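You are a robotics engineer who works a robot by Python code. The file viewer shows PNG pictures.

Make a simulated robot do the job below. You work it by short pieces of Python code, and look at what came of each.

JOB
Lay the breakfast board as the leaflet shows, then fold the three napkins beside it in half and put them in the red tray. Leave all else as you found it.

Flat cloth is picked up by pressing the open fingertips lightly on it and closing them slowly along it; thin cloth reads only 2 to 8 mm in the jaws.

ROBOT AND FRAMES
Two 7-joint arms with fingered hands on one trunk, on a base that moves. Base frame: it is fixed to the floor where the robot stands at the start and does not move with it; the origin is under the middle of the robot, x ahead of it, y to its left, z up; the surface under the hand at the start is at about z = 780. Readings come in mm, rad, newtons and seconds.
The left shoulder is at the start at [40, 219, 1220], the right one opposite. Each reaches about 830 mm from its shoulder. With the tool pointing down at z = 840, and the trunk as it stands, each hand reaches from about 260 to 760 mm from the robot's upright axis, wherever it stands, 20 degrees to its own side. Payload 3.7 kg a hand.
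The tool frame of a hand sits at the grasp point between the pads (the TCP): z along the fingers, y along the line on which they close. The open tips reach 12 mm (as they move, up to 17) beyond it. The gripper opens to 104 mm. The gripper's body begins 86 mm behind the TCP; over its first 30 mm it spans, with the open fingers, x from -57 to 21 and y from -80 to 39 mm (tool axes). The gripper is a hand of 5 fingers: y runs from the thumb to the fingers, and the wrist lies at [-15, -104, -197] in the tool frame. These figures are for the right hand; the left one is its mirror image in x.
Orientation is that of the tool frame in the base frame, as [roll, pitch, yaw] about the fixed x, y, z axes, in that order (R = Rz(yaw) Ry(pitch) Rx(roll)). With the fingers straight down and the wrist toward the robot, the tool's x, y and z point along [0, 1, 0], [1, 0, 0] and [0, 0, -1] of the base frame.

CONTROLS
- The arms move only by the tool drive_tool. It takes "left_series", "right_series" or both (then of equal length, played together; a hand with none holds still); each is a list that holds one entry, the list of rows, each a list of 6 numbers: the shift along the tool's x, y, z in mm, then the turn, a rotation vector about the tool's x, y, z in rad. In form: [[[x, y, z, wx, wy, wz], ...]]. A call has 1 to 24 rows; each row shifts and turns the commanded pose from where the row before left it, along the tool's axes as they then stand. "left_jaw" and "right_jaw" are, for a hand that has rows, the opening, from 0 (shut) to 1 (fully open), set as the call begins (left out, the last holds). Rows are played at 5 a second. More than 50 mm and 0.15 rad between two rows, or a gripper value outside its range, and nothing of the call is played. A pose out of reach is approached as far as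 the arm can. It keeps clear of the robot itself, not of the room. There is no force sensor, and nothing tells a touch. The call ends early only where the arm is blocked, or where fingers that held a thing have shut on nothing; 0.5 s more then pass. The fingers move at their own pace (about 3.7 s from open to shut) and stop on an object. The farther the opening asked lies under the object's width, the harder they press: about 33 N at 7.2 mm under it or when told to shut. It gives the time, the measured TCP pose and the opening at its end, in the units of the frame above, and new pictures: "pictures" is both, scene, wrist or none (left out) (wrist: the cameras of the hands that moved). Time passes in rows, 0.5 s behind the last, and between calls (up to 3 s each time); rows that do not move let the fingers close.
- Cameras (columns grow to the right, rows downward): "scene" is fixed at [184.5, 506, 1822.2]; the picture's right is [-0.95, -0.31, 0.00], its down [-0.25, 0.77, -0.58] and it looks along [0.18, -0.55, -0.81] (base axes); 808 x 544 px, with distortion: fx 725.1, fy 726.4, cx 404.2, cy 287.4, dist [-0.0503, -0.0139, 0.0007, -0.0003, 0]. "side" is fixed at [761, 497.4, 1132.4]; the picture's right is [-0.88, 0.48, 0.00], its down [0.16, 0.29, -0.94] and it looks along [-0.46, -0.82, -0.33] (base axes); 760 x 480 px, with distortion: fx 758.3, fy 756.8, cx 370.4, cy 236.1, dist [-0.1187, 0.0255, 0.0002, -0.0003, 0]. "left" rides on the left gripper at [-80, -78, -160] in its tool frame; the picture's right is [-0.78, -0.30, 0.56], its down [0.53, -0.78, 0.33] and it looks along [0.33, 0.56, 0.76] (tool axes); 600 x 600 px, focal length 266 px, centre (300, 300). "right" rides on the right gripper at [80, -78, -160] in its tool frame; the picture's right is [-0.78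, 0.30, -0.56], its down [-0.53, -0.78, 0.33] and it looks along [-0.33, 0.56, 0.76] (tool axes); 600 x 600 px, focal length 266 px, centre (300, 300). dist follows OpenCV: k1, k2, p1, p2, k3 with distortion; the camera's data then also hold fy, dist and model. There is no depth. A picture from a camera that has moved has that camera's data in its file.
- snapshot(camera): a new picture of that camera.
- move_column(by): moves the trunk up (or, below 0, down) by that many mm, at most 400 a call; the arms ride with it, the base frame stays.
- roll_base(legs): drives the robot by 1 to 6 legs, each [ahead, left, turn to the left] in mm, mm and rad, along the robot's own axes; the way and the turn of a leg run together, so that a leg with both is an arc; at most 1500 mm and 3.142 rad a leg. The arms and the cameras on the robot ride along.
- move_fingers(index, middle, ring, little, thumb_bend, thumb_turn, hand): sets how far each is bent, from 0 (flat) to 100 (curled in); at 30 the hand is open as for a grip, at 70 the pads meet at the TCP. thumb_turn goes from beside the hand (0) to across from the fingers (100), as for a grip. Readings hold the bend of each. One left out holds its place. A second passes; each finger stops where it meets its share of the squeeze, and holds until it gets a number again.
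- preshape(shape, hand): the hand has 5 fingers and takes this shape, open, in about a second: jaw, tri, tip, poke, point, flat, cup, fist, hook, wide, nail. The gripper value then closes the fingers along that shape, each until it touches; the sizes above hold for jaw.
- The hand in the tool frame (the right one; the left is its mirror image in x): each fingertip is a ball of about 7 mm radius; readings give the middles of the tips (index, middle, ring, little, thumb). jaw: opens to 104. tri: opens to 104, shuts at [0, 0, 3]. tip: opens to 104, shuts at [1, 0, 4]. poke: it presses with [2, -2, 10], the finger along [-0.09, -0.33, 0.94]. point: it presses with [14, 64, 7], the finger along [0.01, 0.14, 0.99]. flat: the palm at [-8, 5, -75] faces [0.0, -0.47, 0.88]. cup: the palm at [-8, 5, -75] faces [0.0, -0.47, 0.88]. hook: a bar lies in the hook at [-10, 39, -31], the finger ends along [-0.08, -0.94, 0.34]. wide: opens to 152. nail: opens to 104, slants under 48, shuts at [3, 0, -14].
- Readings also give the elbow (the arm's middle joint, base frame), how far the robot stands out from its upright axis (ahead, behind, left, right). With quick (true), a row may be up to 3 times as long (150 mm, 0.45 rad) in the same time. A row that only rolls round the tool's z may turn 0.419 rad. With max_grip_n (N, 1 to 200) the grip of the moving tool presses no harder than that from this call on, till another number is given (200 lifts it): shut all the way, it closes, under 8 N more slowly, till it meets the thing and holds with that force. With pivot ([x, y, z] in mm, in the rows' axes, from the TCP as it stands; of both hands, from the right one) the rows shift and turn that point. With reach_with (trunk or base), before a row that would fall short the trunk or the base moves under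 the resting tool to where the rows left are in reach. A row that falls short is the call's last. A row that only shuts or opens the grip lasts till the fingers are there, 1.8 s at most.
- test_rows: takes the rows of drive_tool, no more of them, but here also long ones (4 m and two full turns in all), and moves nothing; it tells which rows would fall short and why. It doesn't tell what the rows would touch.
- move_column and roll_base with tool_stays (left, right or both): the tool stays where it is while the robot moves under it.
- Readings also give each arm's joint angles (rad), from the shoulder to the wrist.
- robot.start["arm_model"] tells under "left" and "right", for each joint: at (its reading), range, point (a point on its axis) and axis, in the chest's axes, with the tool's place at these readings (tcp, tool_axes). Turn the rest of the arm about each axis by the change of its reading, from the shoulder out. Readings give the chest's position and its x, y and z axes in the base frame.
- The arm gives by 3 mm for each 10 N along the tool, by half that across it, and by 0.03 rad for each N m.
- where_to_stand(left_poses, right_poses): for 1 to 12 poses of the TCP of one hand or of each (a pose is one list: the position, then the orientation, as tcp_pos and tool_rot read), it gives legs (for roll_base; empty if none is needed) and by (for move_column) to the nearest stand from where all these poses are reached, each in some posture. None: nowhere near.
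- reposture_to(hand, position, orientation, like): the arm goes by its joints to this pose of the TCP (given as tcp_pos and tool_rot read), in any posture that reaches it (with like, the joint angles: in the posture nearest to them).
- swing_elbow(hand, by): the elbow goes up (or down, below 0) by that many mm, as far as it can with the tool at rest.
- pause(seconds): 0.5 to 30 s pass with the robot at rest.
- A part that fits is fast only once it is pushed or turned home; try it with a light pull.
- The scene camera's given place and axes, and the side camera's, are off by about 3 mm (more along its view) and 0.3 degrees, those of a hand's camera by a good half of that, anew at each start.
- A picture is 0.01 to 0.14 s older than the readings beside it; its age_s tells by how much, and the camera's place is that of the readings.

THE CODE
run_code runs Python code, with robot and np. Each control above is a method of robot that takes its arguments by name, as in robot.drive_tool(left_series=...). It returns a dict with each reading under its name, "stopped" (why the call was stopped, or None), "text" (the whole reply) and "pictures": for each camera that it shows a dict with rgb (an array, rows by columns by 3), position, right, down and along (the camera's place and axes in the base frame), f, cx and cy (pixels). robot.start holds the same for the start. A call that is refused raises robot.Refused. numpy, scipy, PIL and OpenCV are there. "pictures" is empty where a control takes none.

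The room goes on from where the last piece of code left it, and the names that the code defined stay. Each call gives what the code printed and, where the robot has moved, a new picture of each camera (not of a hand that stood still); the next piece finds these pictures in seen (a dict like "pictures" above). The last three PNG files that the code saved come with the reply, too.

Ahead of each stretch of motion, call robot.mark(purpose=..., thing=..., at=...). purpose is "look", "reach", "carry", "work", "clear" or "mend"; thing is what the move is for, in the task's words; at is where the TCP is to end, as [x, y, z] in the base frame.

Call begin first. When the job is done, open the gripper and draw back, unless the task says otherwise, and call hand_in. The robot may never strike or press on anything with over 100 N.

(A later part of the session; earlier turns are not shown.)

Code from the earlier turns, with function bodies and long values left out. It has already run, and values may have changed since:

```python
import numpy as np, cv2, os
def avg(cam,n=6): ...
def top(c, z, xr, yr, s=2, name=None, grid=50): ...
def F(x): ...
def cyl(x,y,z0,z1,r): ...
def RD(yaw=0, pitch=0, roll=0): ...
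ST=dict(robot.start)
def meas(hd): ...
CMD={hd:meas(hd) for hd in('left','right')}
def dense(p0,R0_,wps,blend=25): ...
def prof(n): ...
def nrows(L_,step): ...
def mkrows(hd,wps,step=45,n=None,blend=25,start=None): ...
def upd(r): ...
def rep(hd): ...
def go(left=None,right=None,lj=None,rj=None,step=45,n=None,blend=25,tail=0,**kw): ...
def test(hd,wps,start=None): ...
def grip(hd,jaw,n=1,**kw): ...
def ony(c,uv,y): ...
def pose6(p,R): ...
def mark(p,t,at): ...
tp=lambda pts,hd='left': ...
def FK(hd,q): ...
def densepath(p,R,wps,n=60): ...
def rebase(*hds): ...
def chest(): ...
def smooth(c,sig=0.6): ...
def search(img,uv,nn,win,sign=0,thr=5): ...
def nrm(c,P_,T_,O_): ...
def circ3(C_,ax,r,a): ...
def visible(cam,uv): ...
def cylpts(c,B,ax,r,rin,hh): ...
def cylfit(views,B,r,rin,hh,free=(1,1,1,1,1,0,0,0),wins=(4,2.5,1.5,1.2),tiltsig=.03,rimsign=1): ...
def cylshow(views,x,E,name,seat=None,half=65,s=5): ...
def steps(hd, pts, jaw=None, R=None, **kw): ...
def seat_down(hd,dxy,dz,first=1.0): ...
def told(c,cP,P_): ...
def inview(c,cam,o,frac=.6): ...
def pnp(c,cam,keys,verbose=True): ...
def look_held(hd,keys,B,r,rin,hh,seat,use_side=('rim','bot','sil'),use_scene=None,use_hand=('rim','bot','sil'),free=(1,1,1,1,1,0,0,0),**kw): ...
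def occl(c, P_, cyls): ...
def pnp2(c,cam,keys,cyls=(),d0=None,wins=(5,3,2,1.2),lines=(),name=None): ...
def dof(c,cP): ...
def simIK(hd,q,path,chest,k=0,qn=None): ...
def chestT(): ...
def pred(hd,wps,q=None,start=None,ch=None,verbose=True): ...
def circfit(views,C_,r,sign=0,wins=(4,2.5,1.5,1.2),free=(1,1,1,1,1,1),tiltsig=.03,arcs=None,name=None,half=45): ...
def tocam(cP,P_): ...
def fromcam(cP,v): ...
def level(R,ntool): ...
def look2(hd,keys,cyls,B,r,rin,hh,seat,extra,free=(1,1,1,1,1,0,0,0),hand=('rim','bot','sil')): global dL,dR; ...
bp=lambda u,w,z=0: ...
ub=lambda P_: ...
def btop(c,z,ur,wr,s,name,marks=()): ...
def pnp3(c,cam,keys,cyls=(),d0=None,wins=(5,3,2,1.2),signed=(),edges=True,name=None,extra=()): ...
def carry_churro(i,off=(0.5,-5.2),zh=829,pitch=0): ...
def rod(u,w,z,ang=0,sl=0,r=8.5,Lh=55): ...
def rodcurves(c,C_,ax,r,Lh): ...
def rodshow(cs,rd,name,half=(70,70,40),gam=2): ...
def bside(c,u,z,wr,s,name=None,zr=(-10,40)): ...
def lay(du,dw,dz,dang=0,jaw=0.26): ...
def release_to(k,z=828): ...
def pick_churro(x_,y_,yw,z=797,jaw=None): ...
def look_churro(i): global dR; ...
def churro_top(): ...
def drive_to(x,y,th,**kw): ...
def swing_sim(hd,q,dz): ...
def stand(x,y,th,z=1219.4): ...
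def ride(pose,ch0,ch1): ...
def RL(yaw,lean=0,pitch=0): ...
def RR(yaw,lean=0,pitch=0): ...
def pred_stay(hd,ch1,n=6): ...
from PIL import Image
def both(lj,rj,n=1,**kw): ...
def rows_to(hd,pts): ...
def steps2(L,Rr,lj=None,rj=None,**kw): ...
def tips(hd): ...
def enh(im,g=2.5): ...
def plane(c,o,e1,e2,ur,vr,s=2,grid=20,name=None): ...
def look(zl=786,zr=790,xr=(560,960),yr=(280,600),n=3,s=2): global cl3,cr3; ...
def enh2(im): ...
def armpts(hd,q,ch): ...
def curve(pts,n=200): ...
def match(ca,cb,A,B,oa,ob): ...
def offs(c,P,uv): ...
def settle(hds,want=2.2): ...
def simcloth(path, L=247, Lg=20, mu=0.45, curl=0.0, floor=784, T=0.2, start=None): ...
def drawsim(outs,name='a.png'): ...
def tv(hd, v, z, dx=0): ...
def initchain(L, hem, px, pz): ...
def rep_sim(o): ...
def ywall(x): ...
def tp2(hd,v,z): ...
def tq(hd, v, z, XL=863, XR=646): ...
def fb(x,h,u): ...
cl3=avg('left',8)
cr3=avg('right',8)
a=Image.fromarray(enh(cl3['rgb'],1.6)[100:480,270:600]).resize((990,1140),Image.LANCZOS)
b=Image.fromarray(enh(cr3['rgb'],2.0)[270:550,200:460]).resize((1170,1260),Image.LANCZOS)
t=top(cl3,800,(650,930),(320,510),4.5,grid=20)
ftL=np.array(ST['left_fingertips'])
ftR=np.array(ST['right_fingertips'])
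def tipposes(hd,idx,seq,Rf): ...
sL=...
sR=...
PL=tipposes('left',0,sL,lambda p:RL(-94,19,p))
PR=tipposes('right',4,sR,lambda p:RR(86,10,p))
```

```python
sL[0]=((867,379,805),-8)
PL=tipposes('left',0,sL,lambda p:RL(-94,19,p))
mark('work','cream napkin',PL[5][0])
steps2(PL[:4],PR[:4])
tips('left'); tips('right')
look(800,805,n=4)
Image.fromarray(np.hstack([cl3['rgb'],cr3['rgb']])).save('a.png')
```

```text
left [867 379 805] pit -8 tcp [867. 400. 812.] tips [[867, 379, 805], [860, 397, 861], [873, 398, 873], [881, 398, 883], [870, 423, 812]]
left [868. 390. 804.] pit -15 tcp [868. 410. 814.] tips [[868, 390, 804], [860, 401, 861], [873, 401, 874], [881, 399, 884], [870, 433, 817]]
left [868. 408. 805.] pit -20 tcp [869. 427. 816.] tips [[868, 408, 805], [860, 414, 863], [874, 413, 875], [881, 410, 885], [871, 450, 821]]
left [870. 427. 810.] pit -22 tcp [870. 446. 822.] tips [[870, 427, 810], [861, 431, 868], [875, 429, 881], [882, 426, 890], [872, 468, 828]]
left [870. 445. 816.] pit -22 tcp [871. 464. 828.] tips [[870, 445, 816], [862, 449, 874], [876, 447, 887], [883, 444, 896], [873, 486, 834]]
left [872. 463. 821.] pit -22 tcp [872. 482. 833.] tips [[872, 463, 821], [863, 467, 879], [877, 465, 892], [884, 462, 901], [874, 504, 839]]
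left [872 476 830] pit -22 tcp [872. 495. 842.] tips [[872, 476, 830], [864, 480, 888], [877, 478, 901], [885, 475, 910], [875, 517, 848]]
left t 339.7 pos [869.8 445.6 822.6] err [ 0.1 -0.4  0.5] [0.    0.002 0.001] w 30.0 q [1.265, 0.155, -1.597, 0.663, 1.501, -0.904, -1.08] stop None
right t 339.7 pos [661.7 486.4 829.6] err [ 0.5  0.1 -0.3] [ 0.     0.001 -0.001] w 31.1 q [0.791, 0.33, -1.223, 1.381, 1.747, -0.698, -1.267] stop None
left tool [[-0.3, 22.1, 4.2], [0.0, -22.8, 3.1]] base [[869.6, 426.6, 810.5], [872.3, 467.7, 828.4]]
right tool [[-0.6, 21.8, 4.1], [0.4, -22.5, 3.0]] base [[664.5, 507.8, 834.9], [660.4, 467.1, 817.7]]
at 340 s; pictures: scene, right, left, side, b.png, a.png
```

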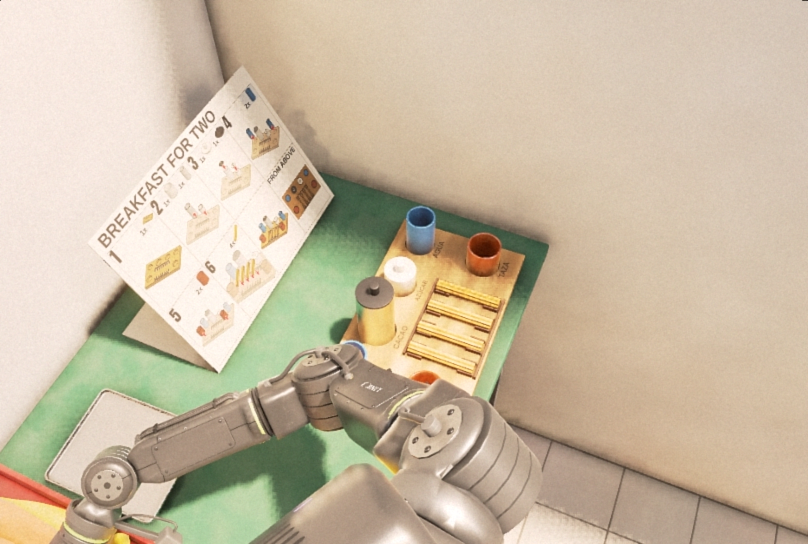

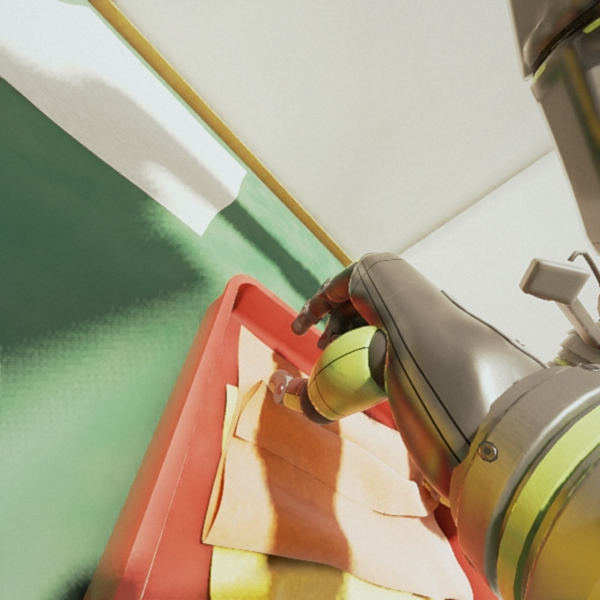

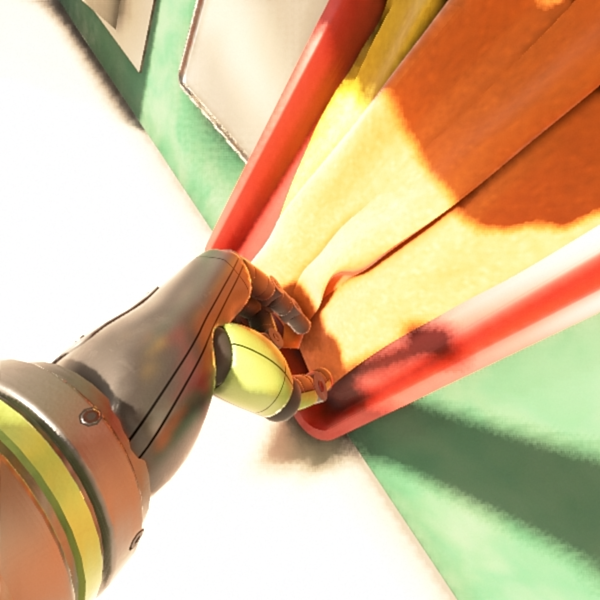

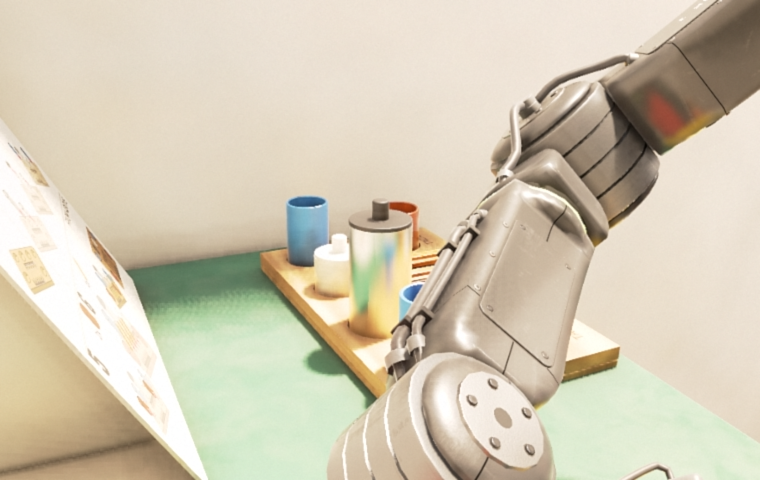

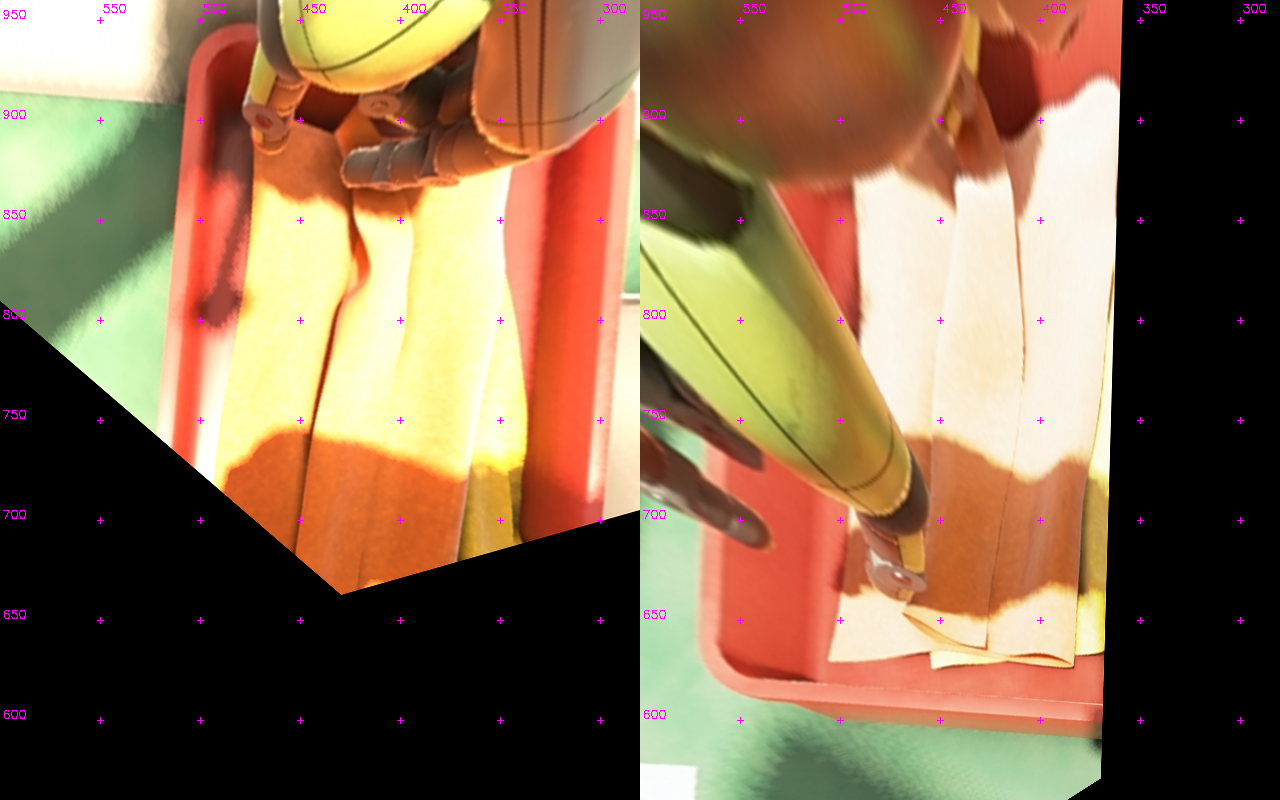

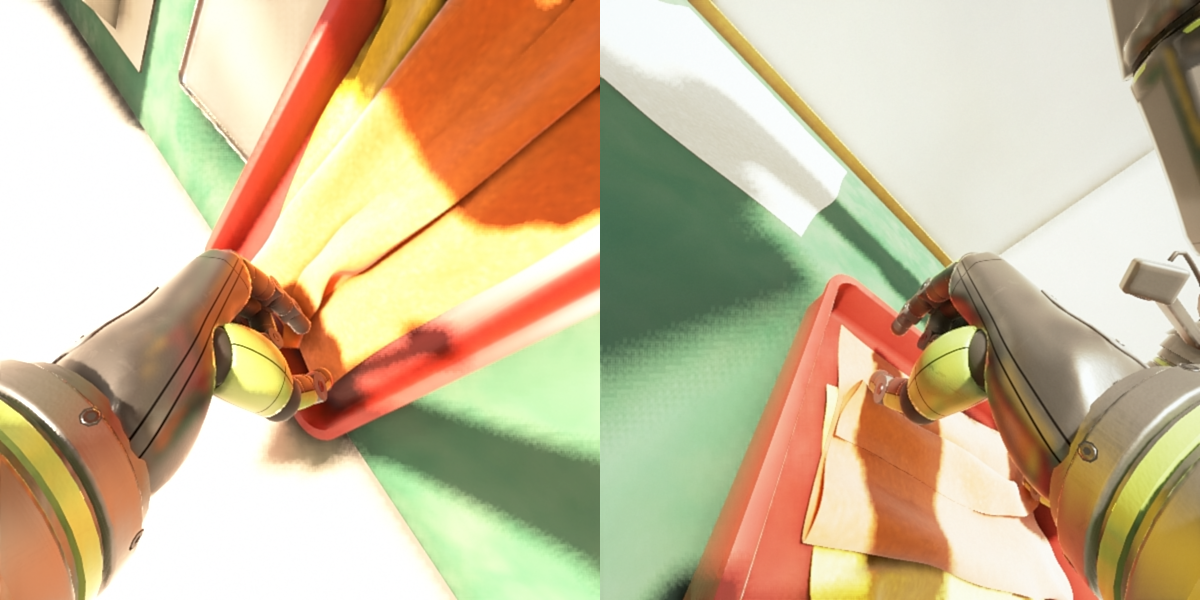

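```python
cl4=avg('left',8); cr4=avg('right',8)
print(cl4['position'],cr4['position'])
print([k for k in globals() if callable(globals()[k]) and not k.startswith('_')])
a=Image.fromarray(enh(cl4['rgb'],1.3)[0:440,250:600]).resize((1050,1320),Image.LANCZOS); a.save('a.png')
b=Image.fromarray(enh(cr4['rgb'],1.8)[300:600,180:500]).resize((1280,1200),Image.LANCZOS); b.save('b.png')
```

```text
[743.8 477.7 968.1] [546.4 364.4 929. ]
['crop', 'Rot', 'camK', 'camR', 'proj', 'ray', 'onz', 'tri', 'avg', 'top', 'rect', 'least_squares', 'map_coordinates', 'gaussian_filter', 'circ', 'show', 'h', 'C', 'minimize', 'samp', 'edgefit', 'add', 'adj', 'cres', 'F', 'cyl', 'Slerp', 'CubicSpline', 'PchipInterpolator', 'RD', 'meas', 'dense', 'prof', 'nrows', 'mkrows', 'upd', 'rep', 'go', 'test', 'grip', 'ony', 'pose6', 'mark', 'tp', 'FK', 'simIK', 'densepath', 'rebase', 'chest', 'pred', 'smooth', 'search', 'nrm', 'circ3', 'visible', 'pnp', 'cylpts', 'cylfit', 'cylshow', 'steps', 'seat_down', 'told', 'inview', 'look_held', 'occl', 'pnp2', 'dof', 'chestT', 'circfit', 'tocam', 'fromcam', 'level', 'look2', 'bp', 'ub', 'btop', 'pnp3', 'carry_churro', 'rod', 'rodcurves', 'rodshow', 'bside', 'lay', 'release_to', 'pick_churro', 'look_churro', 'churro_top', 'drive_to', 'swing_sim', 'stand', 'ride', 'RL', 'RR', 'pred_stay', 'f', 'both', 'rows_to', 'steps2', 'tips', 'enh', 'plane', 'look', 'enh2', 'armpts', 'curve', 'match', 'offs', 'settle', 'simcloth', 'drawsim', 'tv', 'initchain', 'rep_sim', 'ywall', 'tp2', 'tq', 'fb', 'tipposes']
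at 340 s; pictures: a.png, b.png
```

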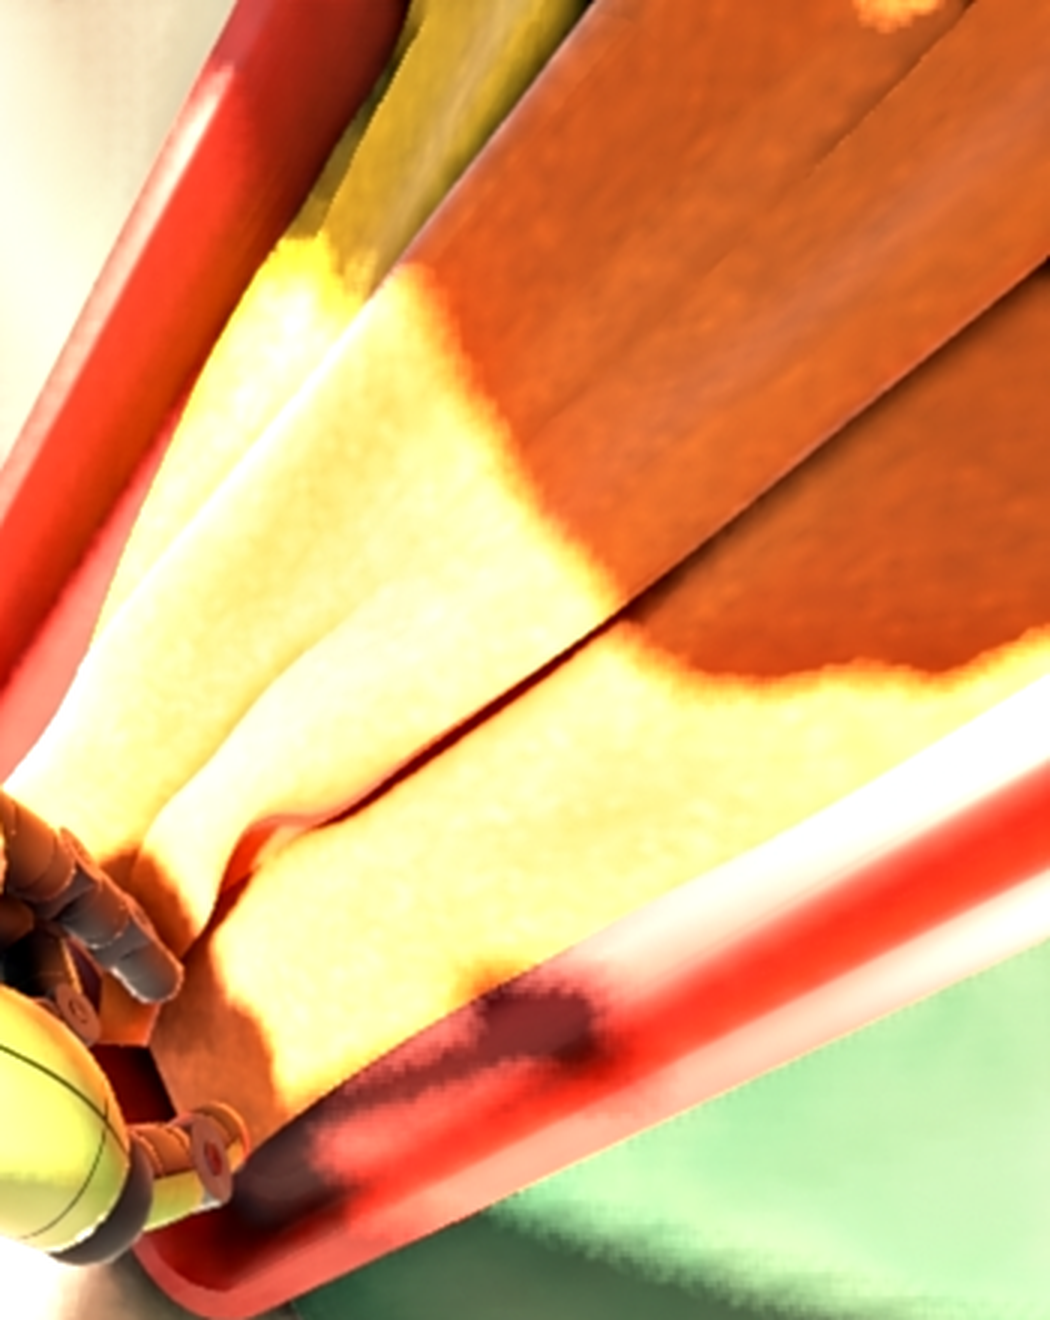

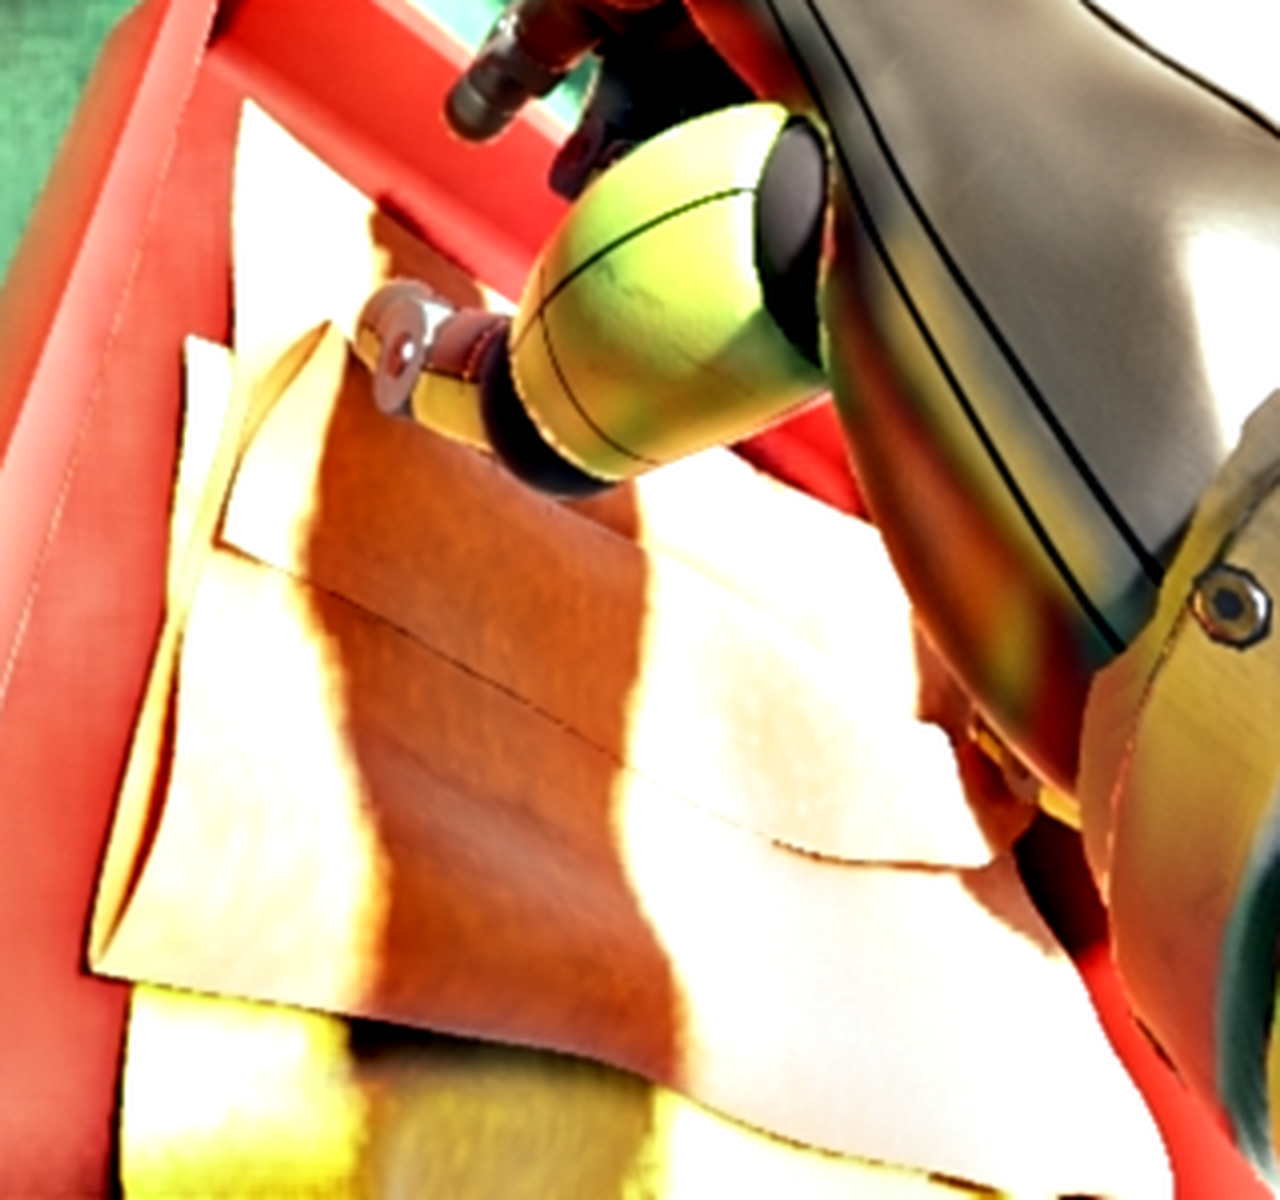

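```python
RLs=RL(-95,17,0.6); RRs=RR(85,10,0.5)
aL=np.array([857,369.5,802.]); aR=np.array([671,404.5,808.])
wl=[(np.array([865,415,826.]),RL(-94.5,18,-12)),(aL+[1,6,18],RLs),(aL,RLs)]
wr=[(np.array([665,450,832.]),RR(85.5,10,13)),(aR+[0,6,18],RRs),(aR,RRs)]
pred('left',wl); pred('right',wr)
mark('mend','cream napkin',aL)
go(left=wl,right=wr,lj=0.12,rj=0.12,n=8,blend=15)
tips('left'); tips('right')
look(796,801,n=4)
Image.fromarray(np.hstack([cl3['rgb'],cr3['rgb']])).save('a.png')
```

```text
[865. 415. 826.] q [ 1.23  0.15 -1.49  0.64  1.61 -0.85 -1.19] elb [ 599.  653. 1115.] ey 648.0 653.0 ez 1115.0 margin j2 0.54 res 0.0
[858. 376. 820.] q [ 1.15  0.11 -1.33  0.54  1.77 -0.79 -1.41] elb [ 589.  641. 1095.] ey 641.0 653.0 ez 1095.0 margin j4 0.50 res 0.0
[857. 370. 802.] q [ 1.13  0.03 -1.29  0.39  1.8  -0.79 -1.52] elb [ 582.  616. 1091.] ey 616.0 641.0 ez 1091.0 margin j4 0.35 res 0.0
[665. 450. 832.] q [ 0.92  0.38 -1.33  1.45  1.58 -0.75 -1.03] elb [ 419.  111. 1041.] ey 111.0 131.0 ez 1010.0 margin j2 0.73 res 0.0
[671. 410. 826.] q [ 1.02  0.39 -1.42  1.46  1.43 -0.85 -0.86] elb [ 434.  105. 1067.] ey 105.0 111.0 ez 1041.0 margin j2 0.79 res 0.0
[671. 404. 808.] q [ 0.99  0.39 -1.42  1.42  1.44 -0.83 -0.92] elb [ 430.  106. 1060.] ey 105.0 106.0 ez 1060.0 margin j2 0.79 res 0.0
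left t 342.7 pos [857.  369.  801.9] err [ 0.  -0.5 -0.1] [ 0.002 -0.005 -0.001] w 10.7 q [1.124, 0.052, -1.281, 0.44, 1.759, -0.785, -1.489] stop None
right t 342.7 pos [671.3 403.8 808.2] err [ 0.3 -0.7  0.2] [ 0.004  0.    -0.002] w 10.8 q [1.004, 0.398, -1.431, 1.426, 1.443, -0.819, -0.906] stop None
left tool [[-0.6, 13.0, 3.8], [0.6, -14.2, 3.7]] base [[856.4, 356.0, 798.2], [859.9, 383.0, 798.4]]
right tool [[1.1, 12.5, 4.3], [0.0, -14.3, 2.6]] base [[672.1, 416.3, 803.9], [670.5, 389.5, 805.5]]
at 343 s; pictures: scene, right, left, side, b.png, a.png
```

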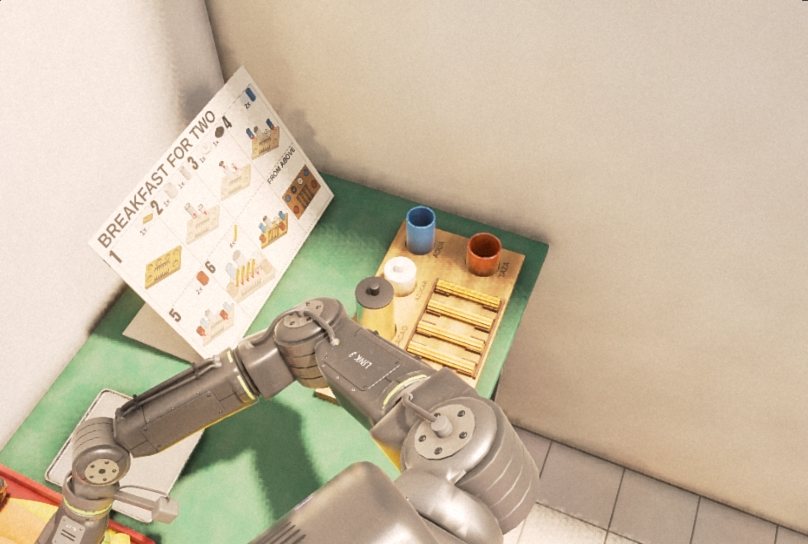

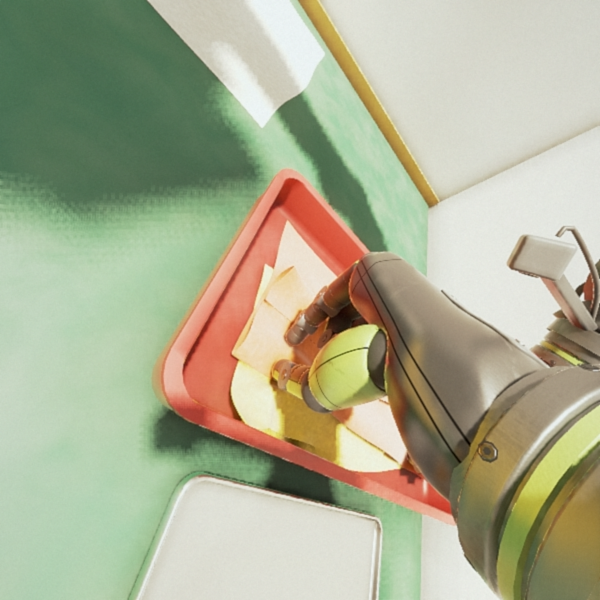

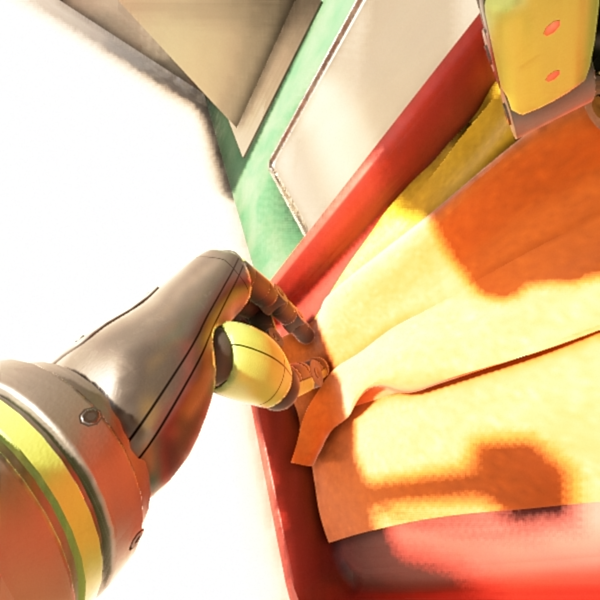

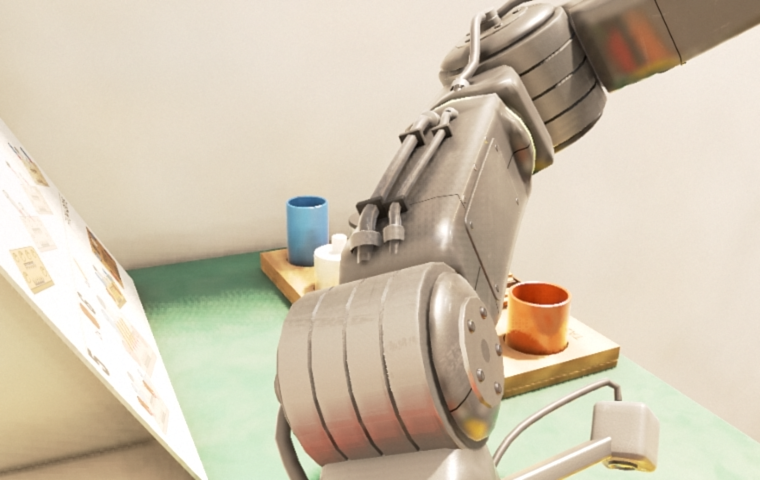

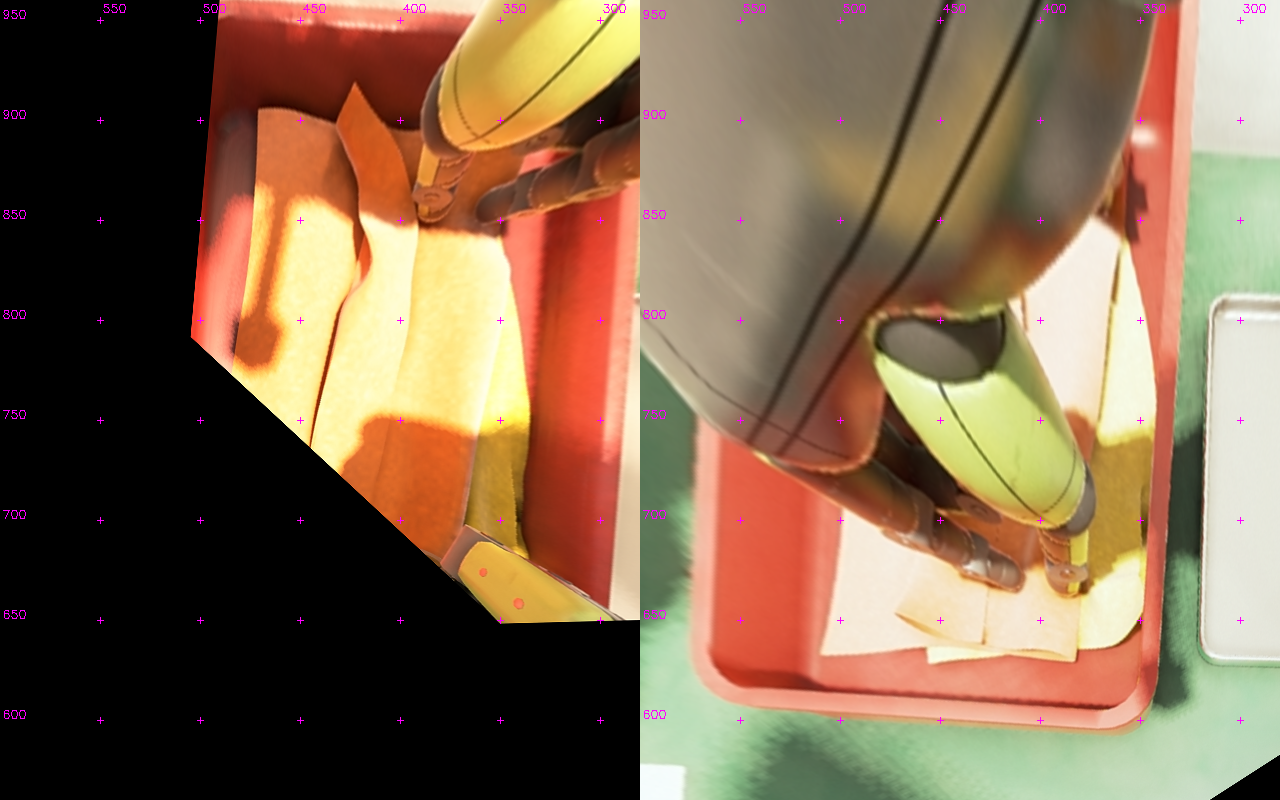

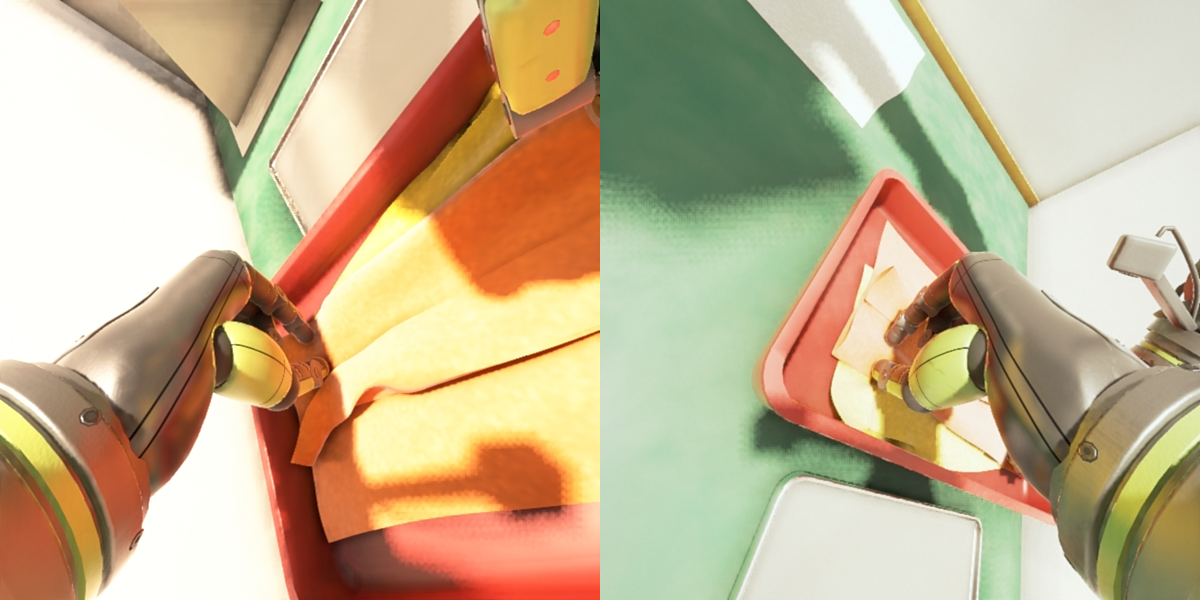

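```python
steps2([(857,371,797)],[(671,407,803)])
tips('left'); tips('right')
print({k:v for k,v in ST.items() if 'bend' in k or 'finger' in k})
```

```text
left t 343.3 pos [857.5 369.5 797.9] err [ 0.5 -1.5  0.9] [ 0.002 -0.005 -0.001] w 10.8 q [1.122, 0.031, -1.265, 0.394, 1.77, -0.789, -1.527] stop None
right t 343.3 pos [671.3 406.3 804. ] err [ 0.3 -0.7  1. ] [ 0.005 -0.002 -0.002] w 10.9 q [0.997, 0.387, -1.433, 1.412, 1.44, -0.812, -0.911] stop None
left tool [[-0.6, 13.0, 3.8], [0.6, -14.2, 3.7]] base [[856.9, 356.5, 794.2], [860.4, 383.5, 794.4]]
right tool [[1.1, 12.5, 4.3], [-0.1, -15.6, 3.5]] base [[672.1, 418.8, 799.8], [670.6, 390.7, 800.3]]
{'left_bend': [65.0, 93.0, 95.0, 96.0, 66.0, 100.0], 'left_fingertips': [[-0.6, 13.0, 3.8], [8.9, -3.6, -46.8], [25.5, -6.7, -55.1], [37.3, -8.2, -62.2], [0.6, -14.2, 3.7]], 'right_bend': [64.0, 93.0, 95.0, 96.0, 65.0, 100.0], 'right_fingertips': [[1.1, 12.5, 4.3], [-9.3, -3.0, -47.2], [-24.9, -6.9, -56.2], [-36.8, -8.6, -62.0], [-0.1, -15.6, 3.5]]}
at 343 s; pictures: scene, right, left, side
```

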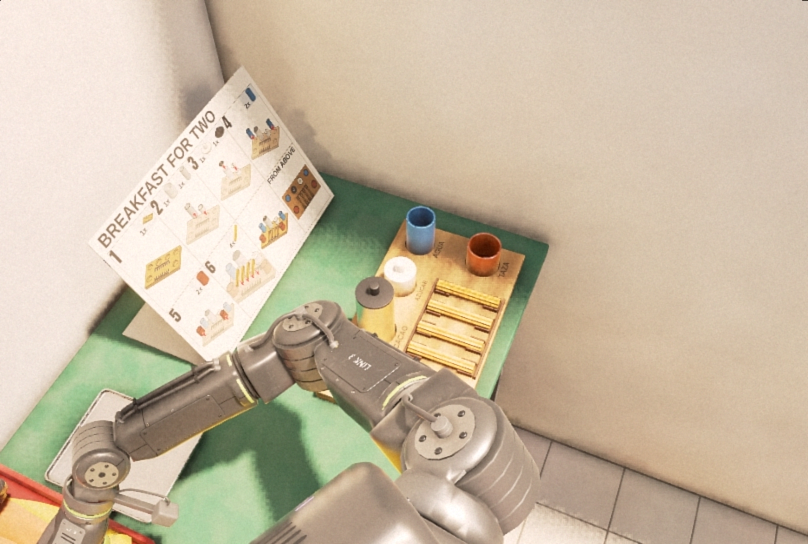

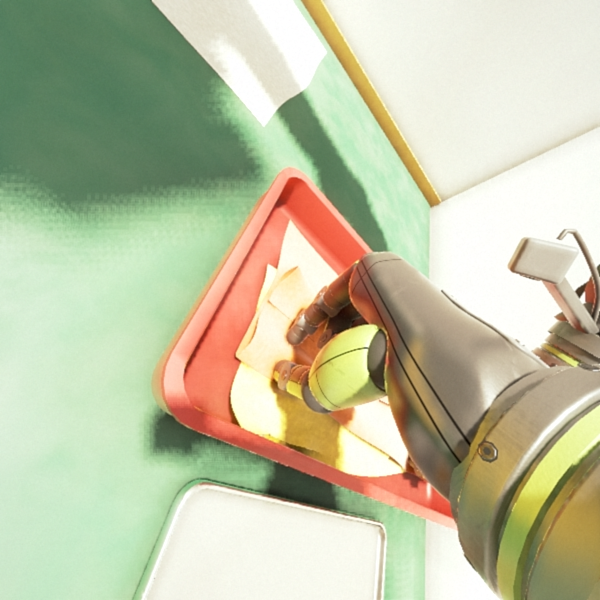

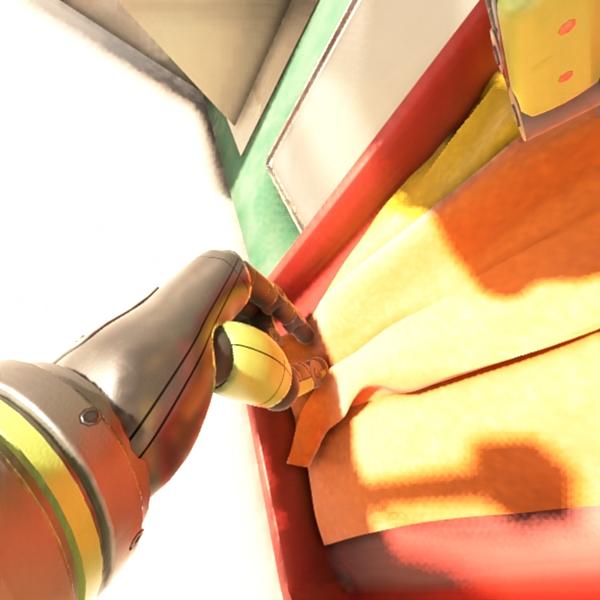

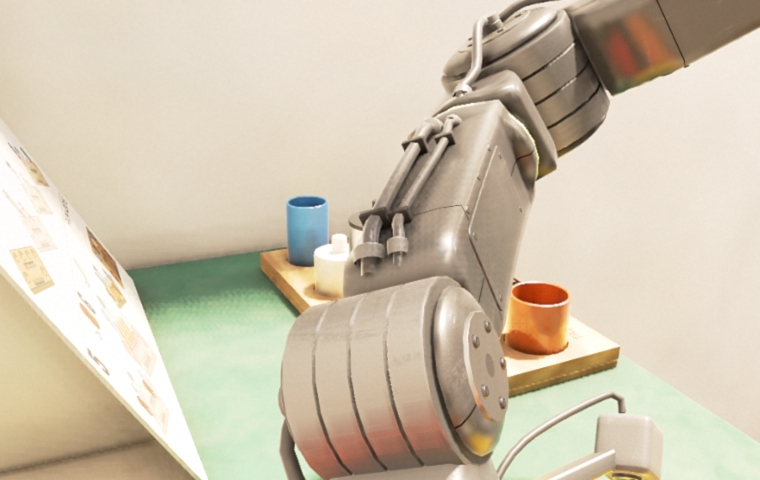

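```python
u=np.array([0.087,0.996,0])
def spread(ds,dzL=0,dzR=0,jaw=None,jr=None):
    cs=np.cumsum(ds); n=len(ds)
    L=[tuple(CMD['left'][0]+u*c+[0,0,dzL*min(1,(i+1)/2)]) for i,c in enumerate(cs)]
    Rr=[tuple(CMD['right'][0]+u*c+[0,0,dzR*min(1,(i+1)/2)]) for i,c in enumerate(cs)]
    steps2(L,Rr,lj=jaw,rj=jaw if jr is None else jr); tips('left'); tips('right')
mark('mend','cream napkin',CMD['left'][0]+u*42)
spread([5,3,3,3,2,0],-1,-1,0.42)
look(794,799,n=4)
Image.fromarray(np.hstack([cl3['rgb'],cr3['rgb']])).save('a.png')
```

```text
left t 345.0 pos [858.6 386.5 796.8] err [ 0.2 -0.4  0.8] [ 0.002 -0.005 -0.001] w 30.3 q [1.107, 0.098, -1.265, 0.478, 1.758, -0.791, -1.503] stop None
right t 345.0 pos [672.9 423.  803.6] err [0.5 0.1 1.6] [ 0.006 -0.002 -0.004] w 40.8 q [0.995, 0.349, -1.436, 1.396, 1.415, -0.806, -0.881] stop None
left tool [[0.1, 20.9, 2.0], [0.4, -17.9, 1.6]] base [[857.4, 365.6, 795.1], [861.0, 404.2, 795.2]]
right tool [[0.1, 29.5, 5.2], [-0.2, -29.6, 3.3]] base [[676.4, 452.4, 798.9], [671.0, 393.5, 799.9]]
at 345 s; pictures: scene, right, left, side, b.png, a.png
```

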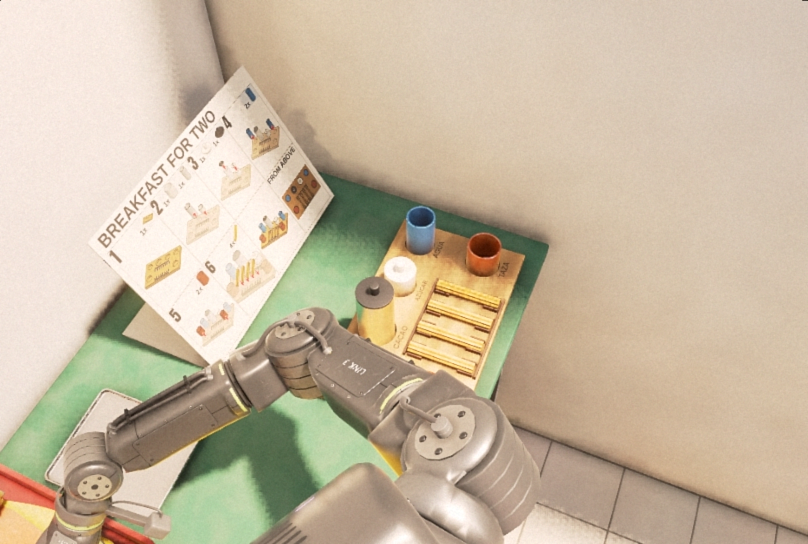

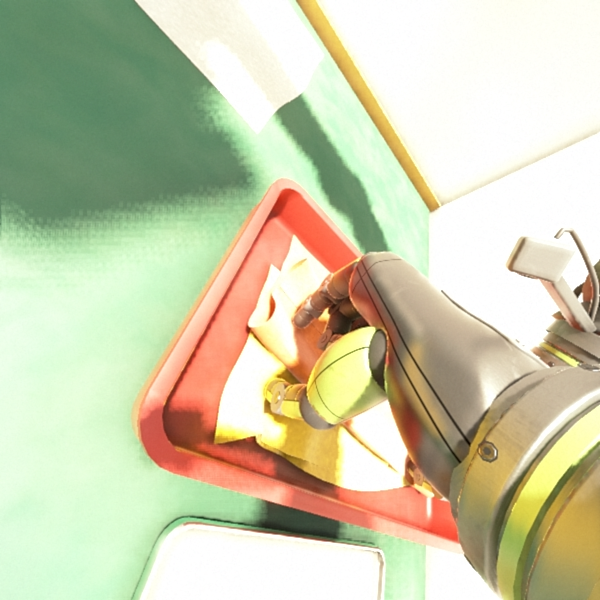

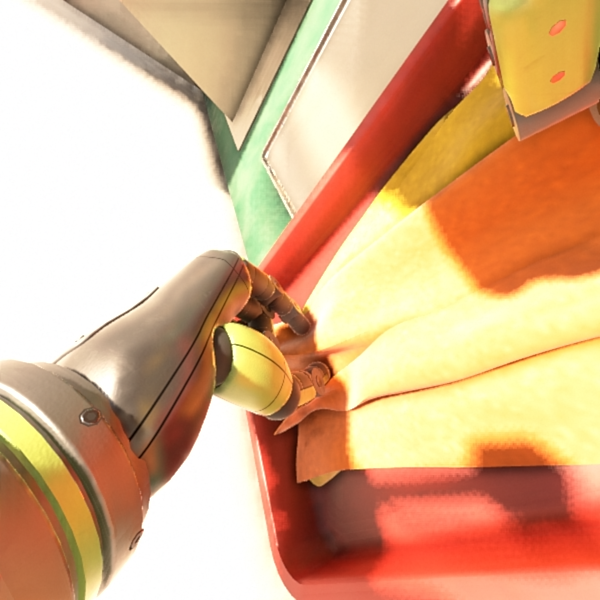

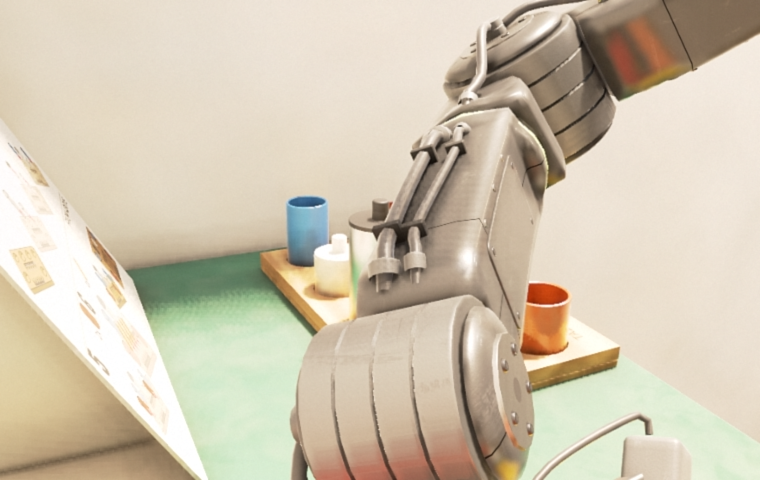

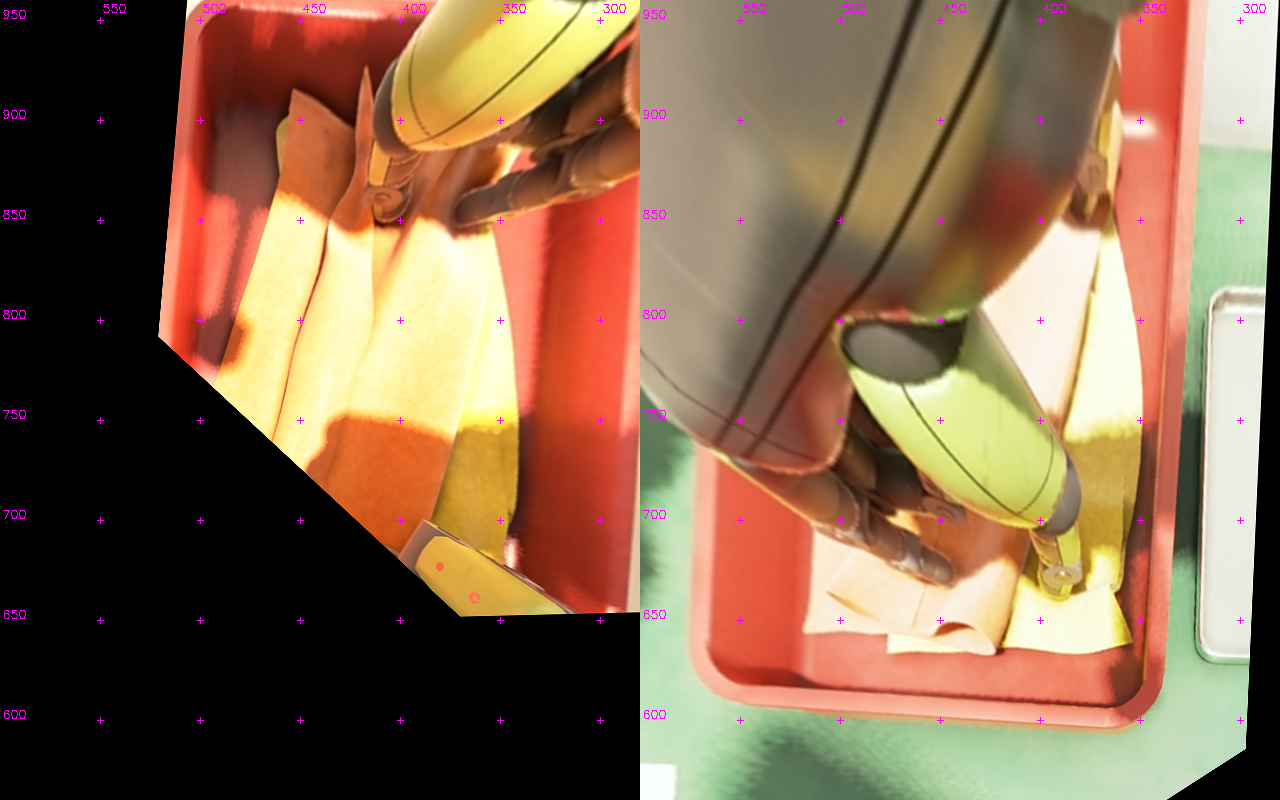

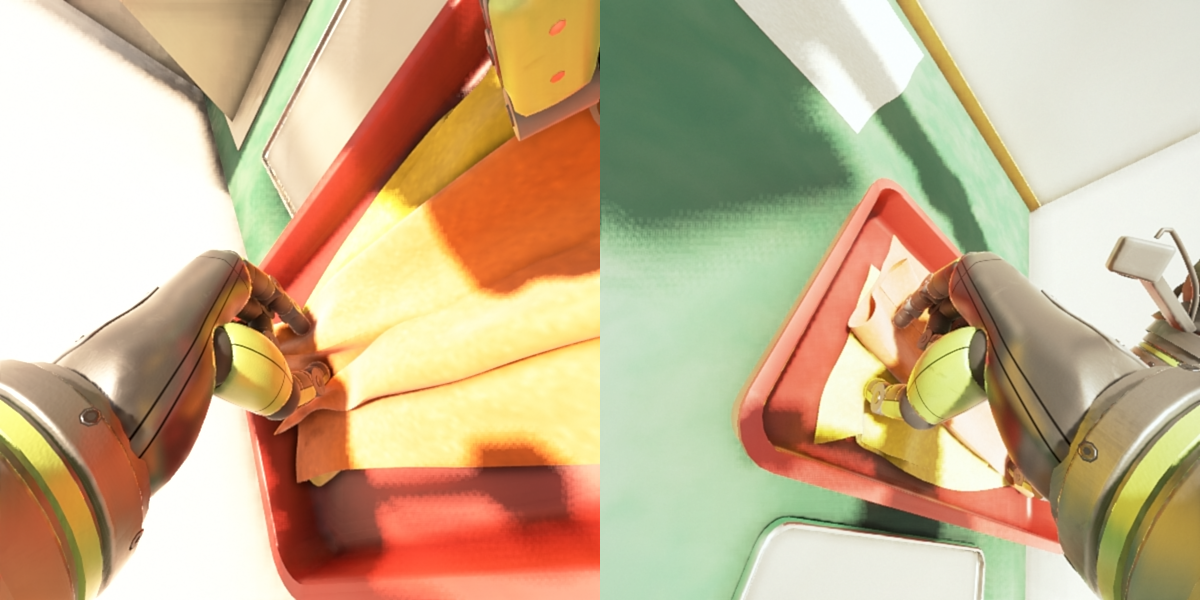

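```python
cl4=avg('left',8); cr4=avg('right',8)
a=Image.fromarray(enh(cl4['rgb'],1.3)[60:520,250:600]).resize((1050,1380),Image.LANCZOS); a.save('a.png')
b=Image.fromarray(enh(cr4['rgb'],1.5)[210:510,190:460]).resize((1215,1350),Image.LANCZOS); b.save('b.png')
t=top(cl4,794,(650,940),(320,520),4.5,grid=20); Image.fromarray(t[:,:,2]).save('c.png')
print(ST['left_bend'],ST['right_bend'])
```

```text
[59.0, 98.0, 99.0, 100.0, 60.0, 100.0] [52.0, 93.0, 95.0, 96.0, 54.0, 100.0]
at 345 s; pictures: a.png, b.png, c.png
```

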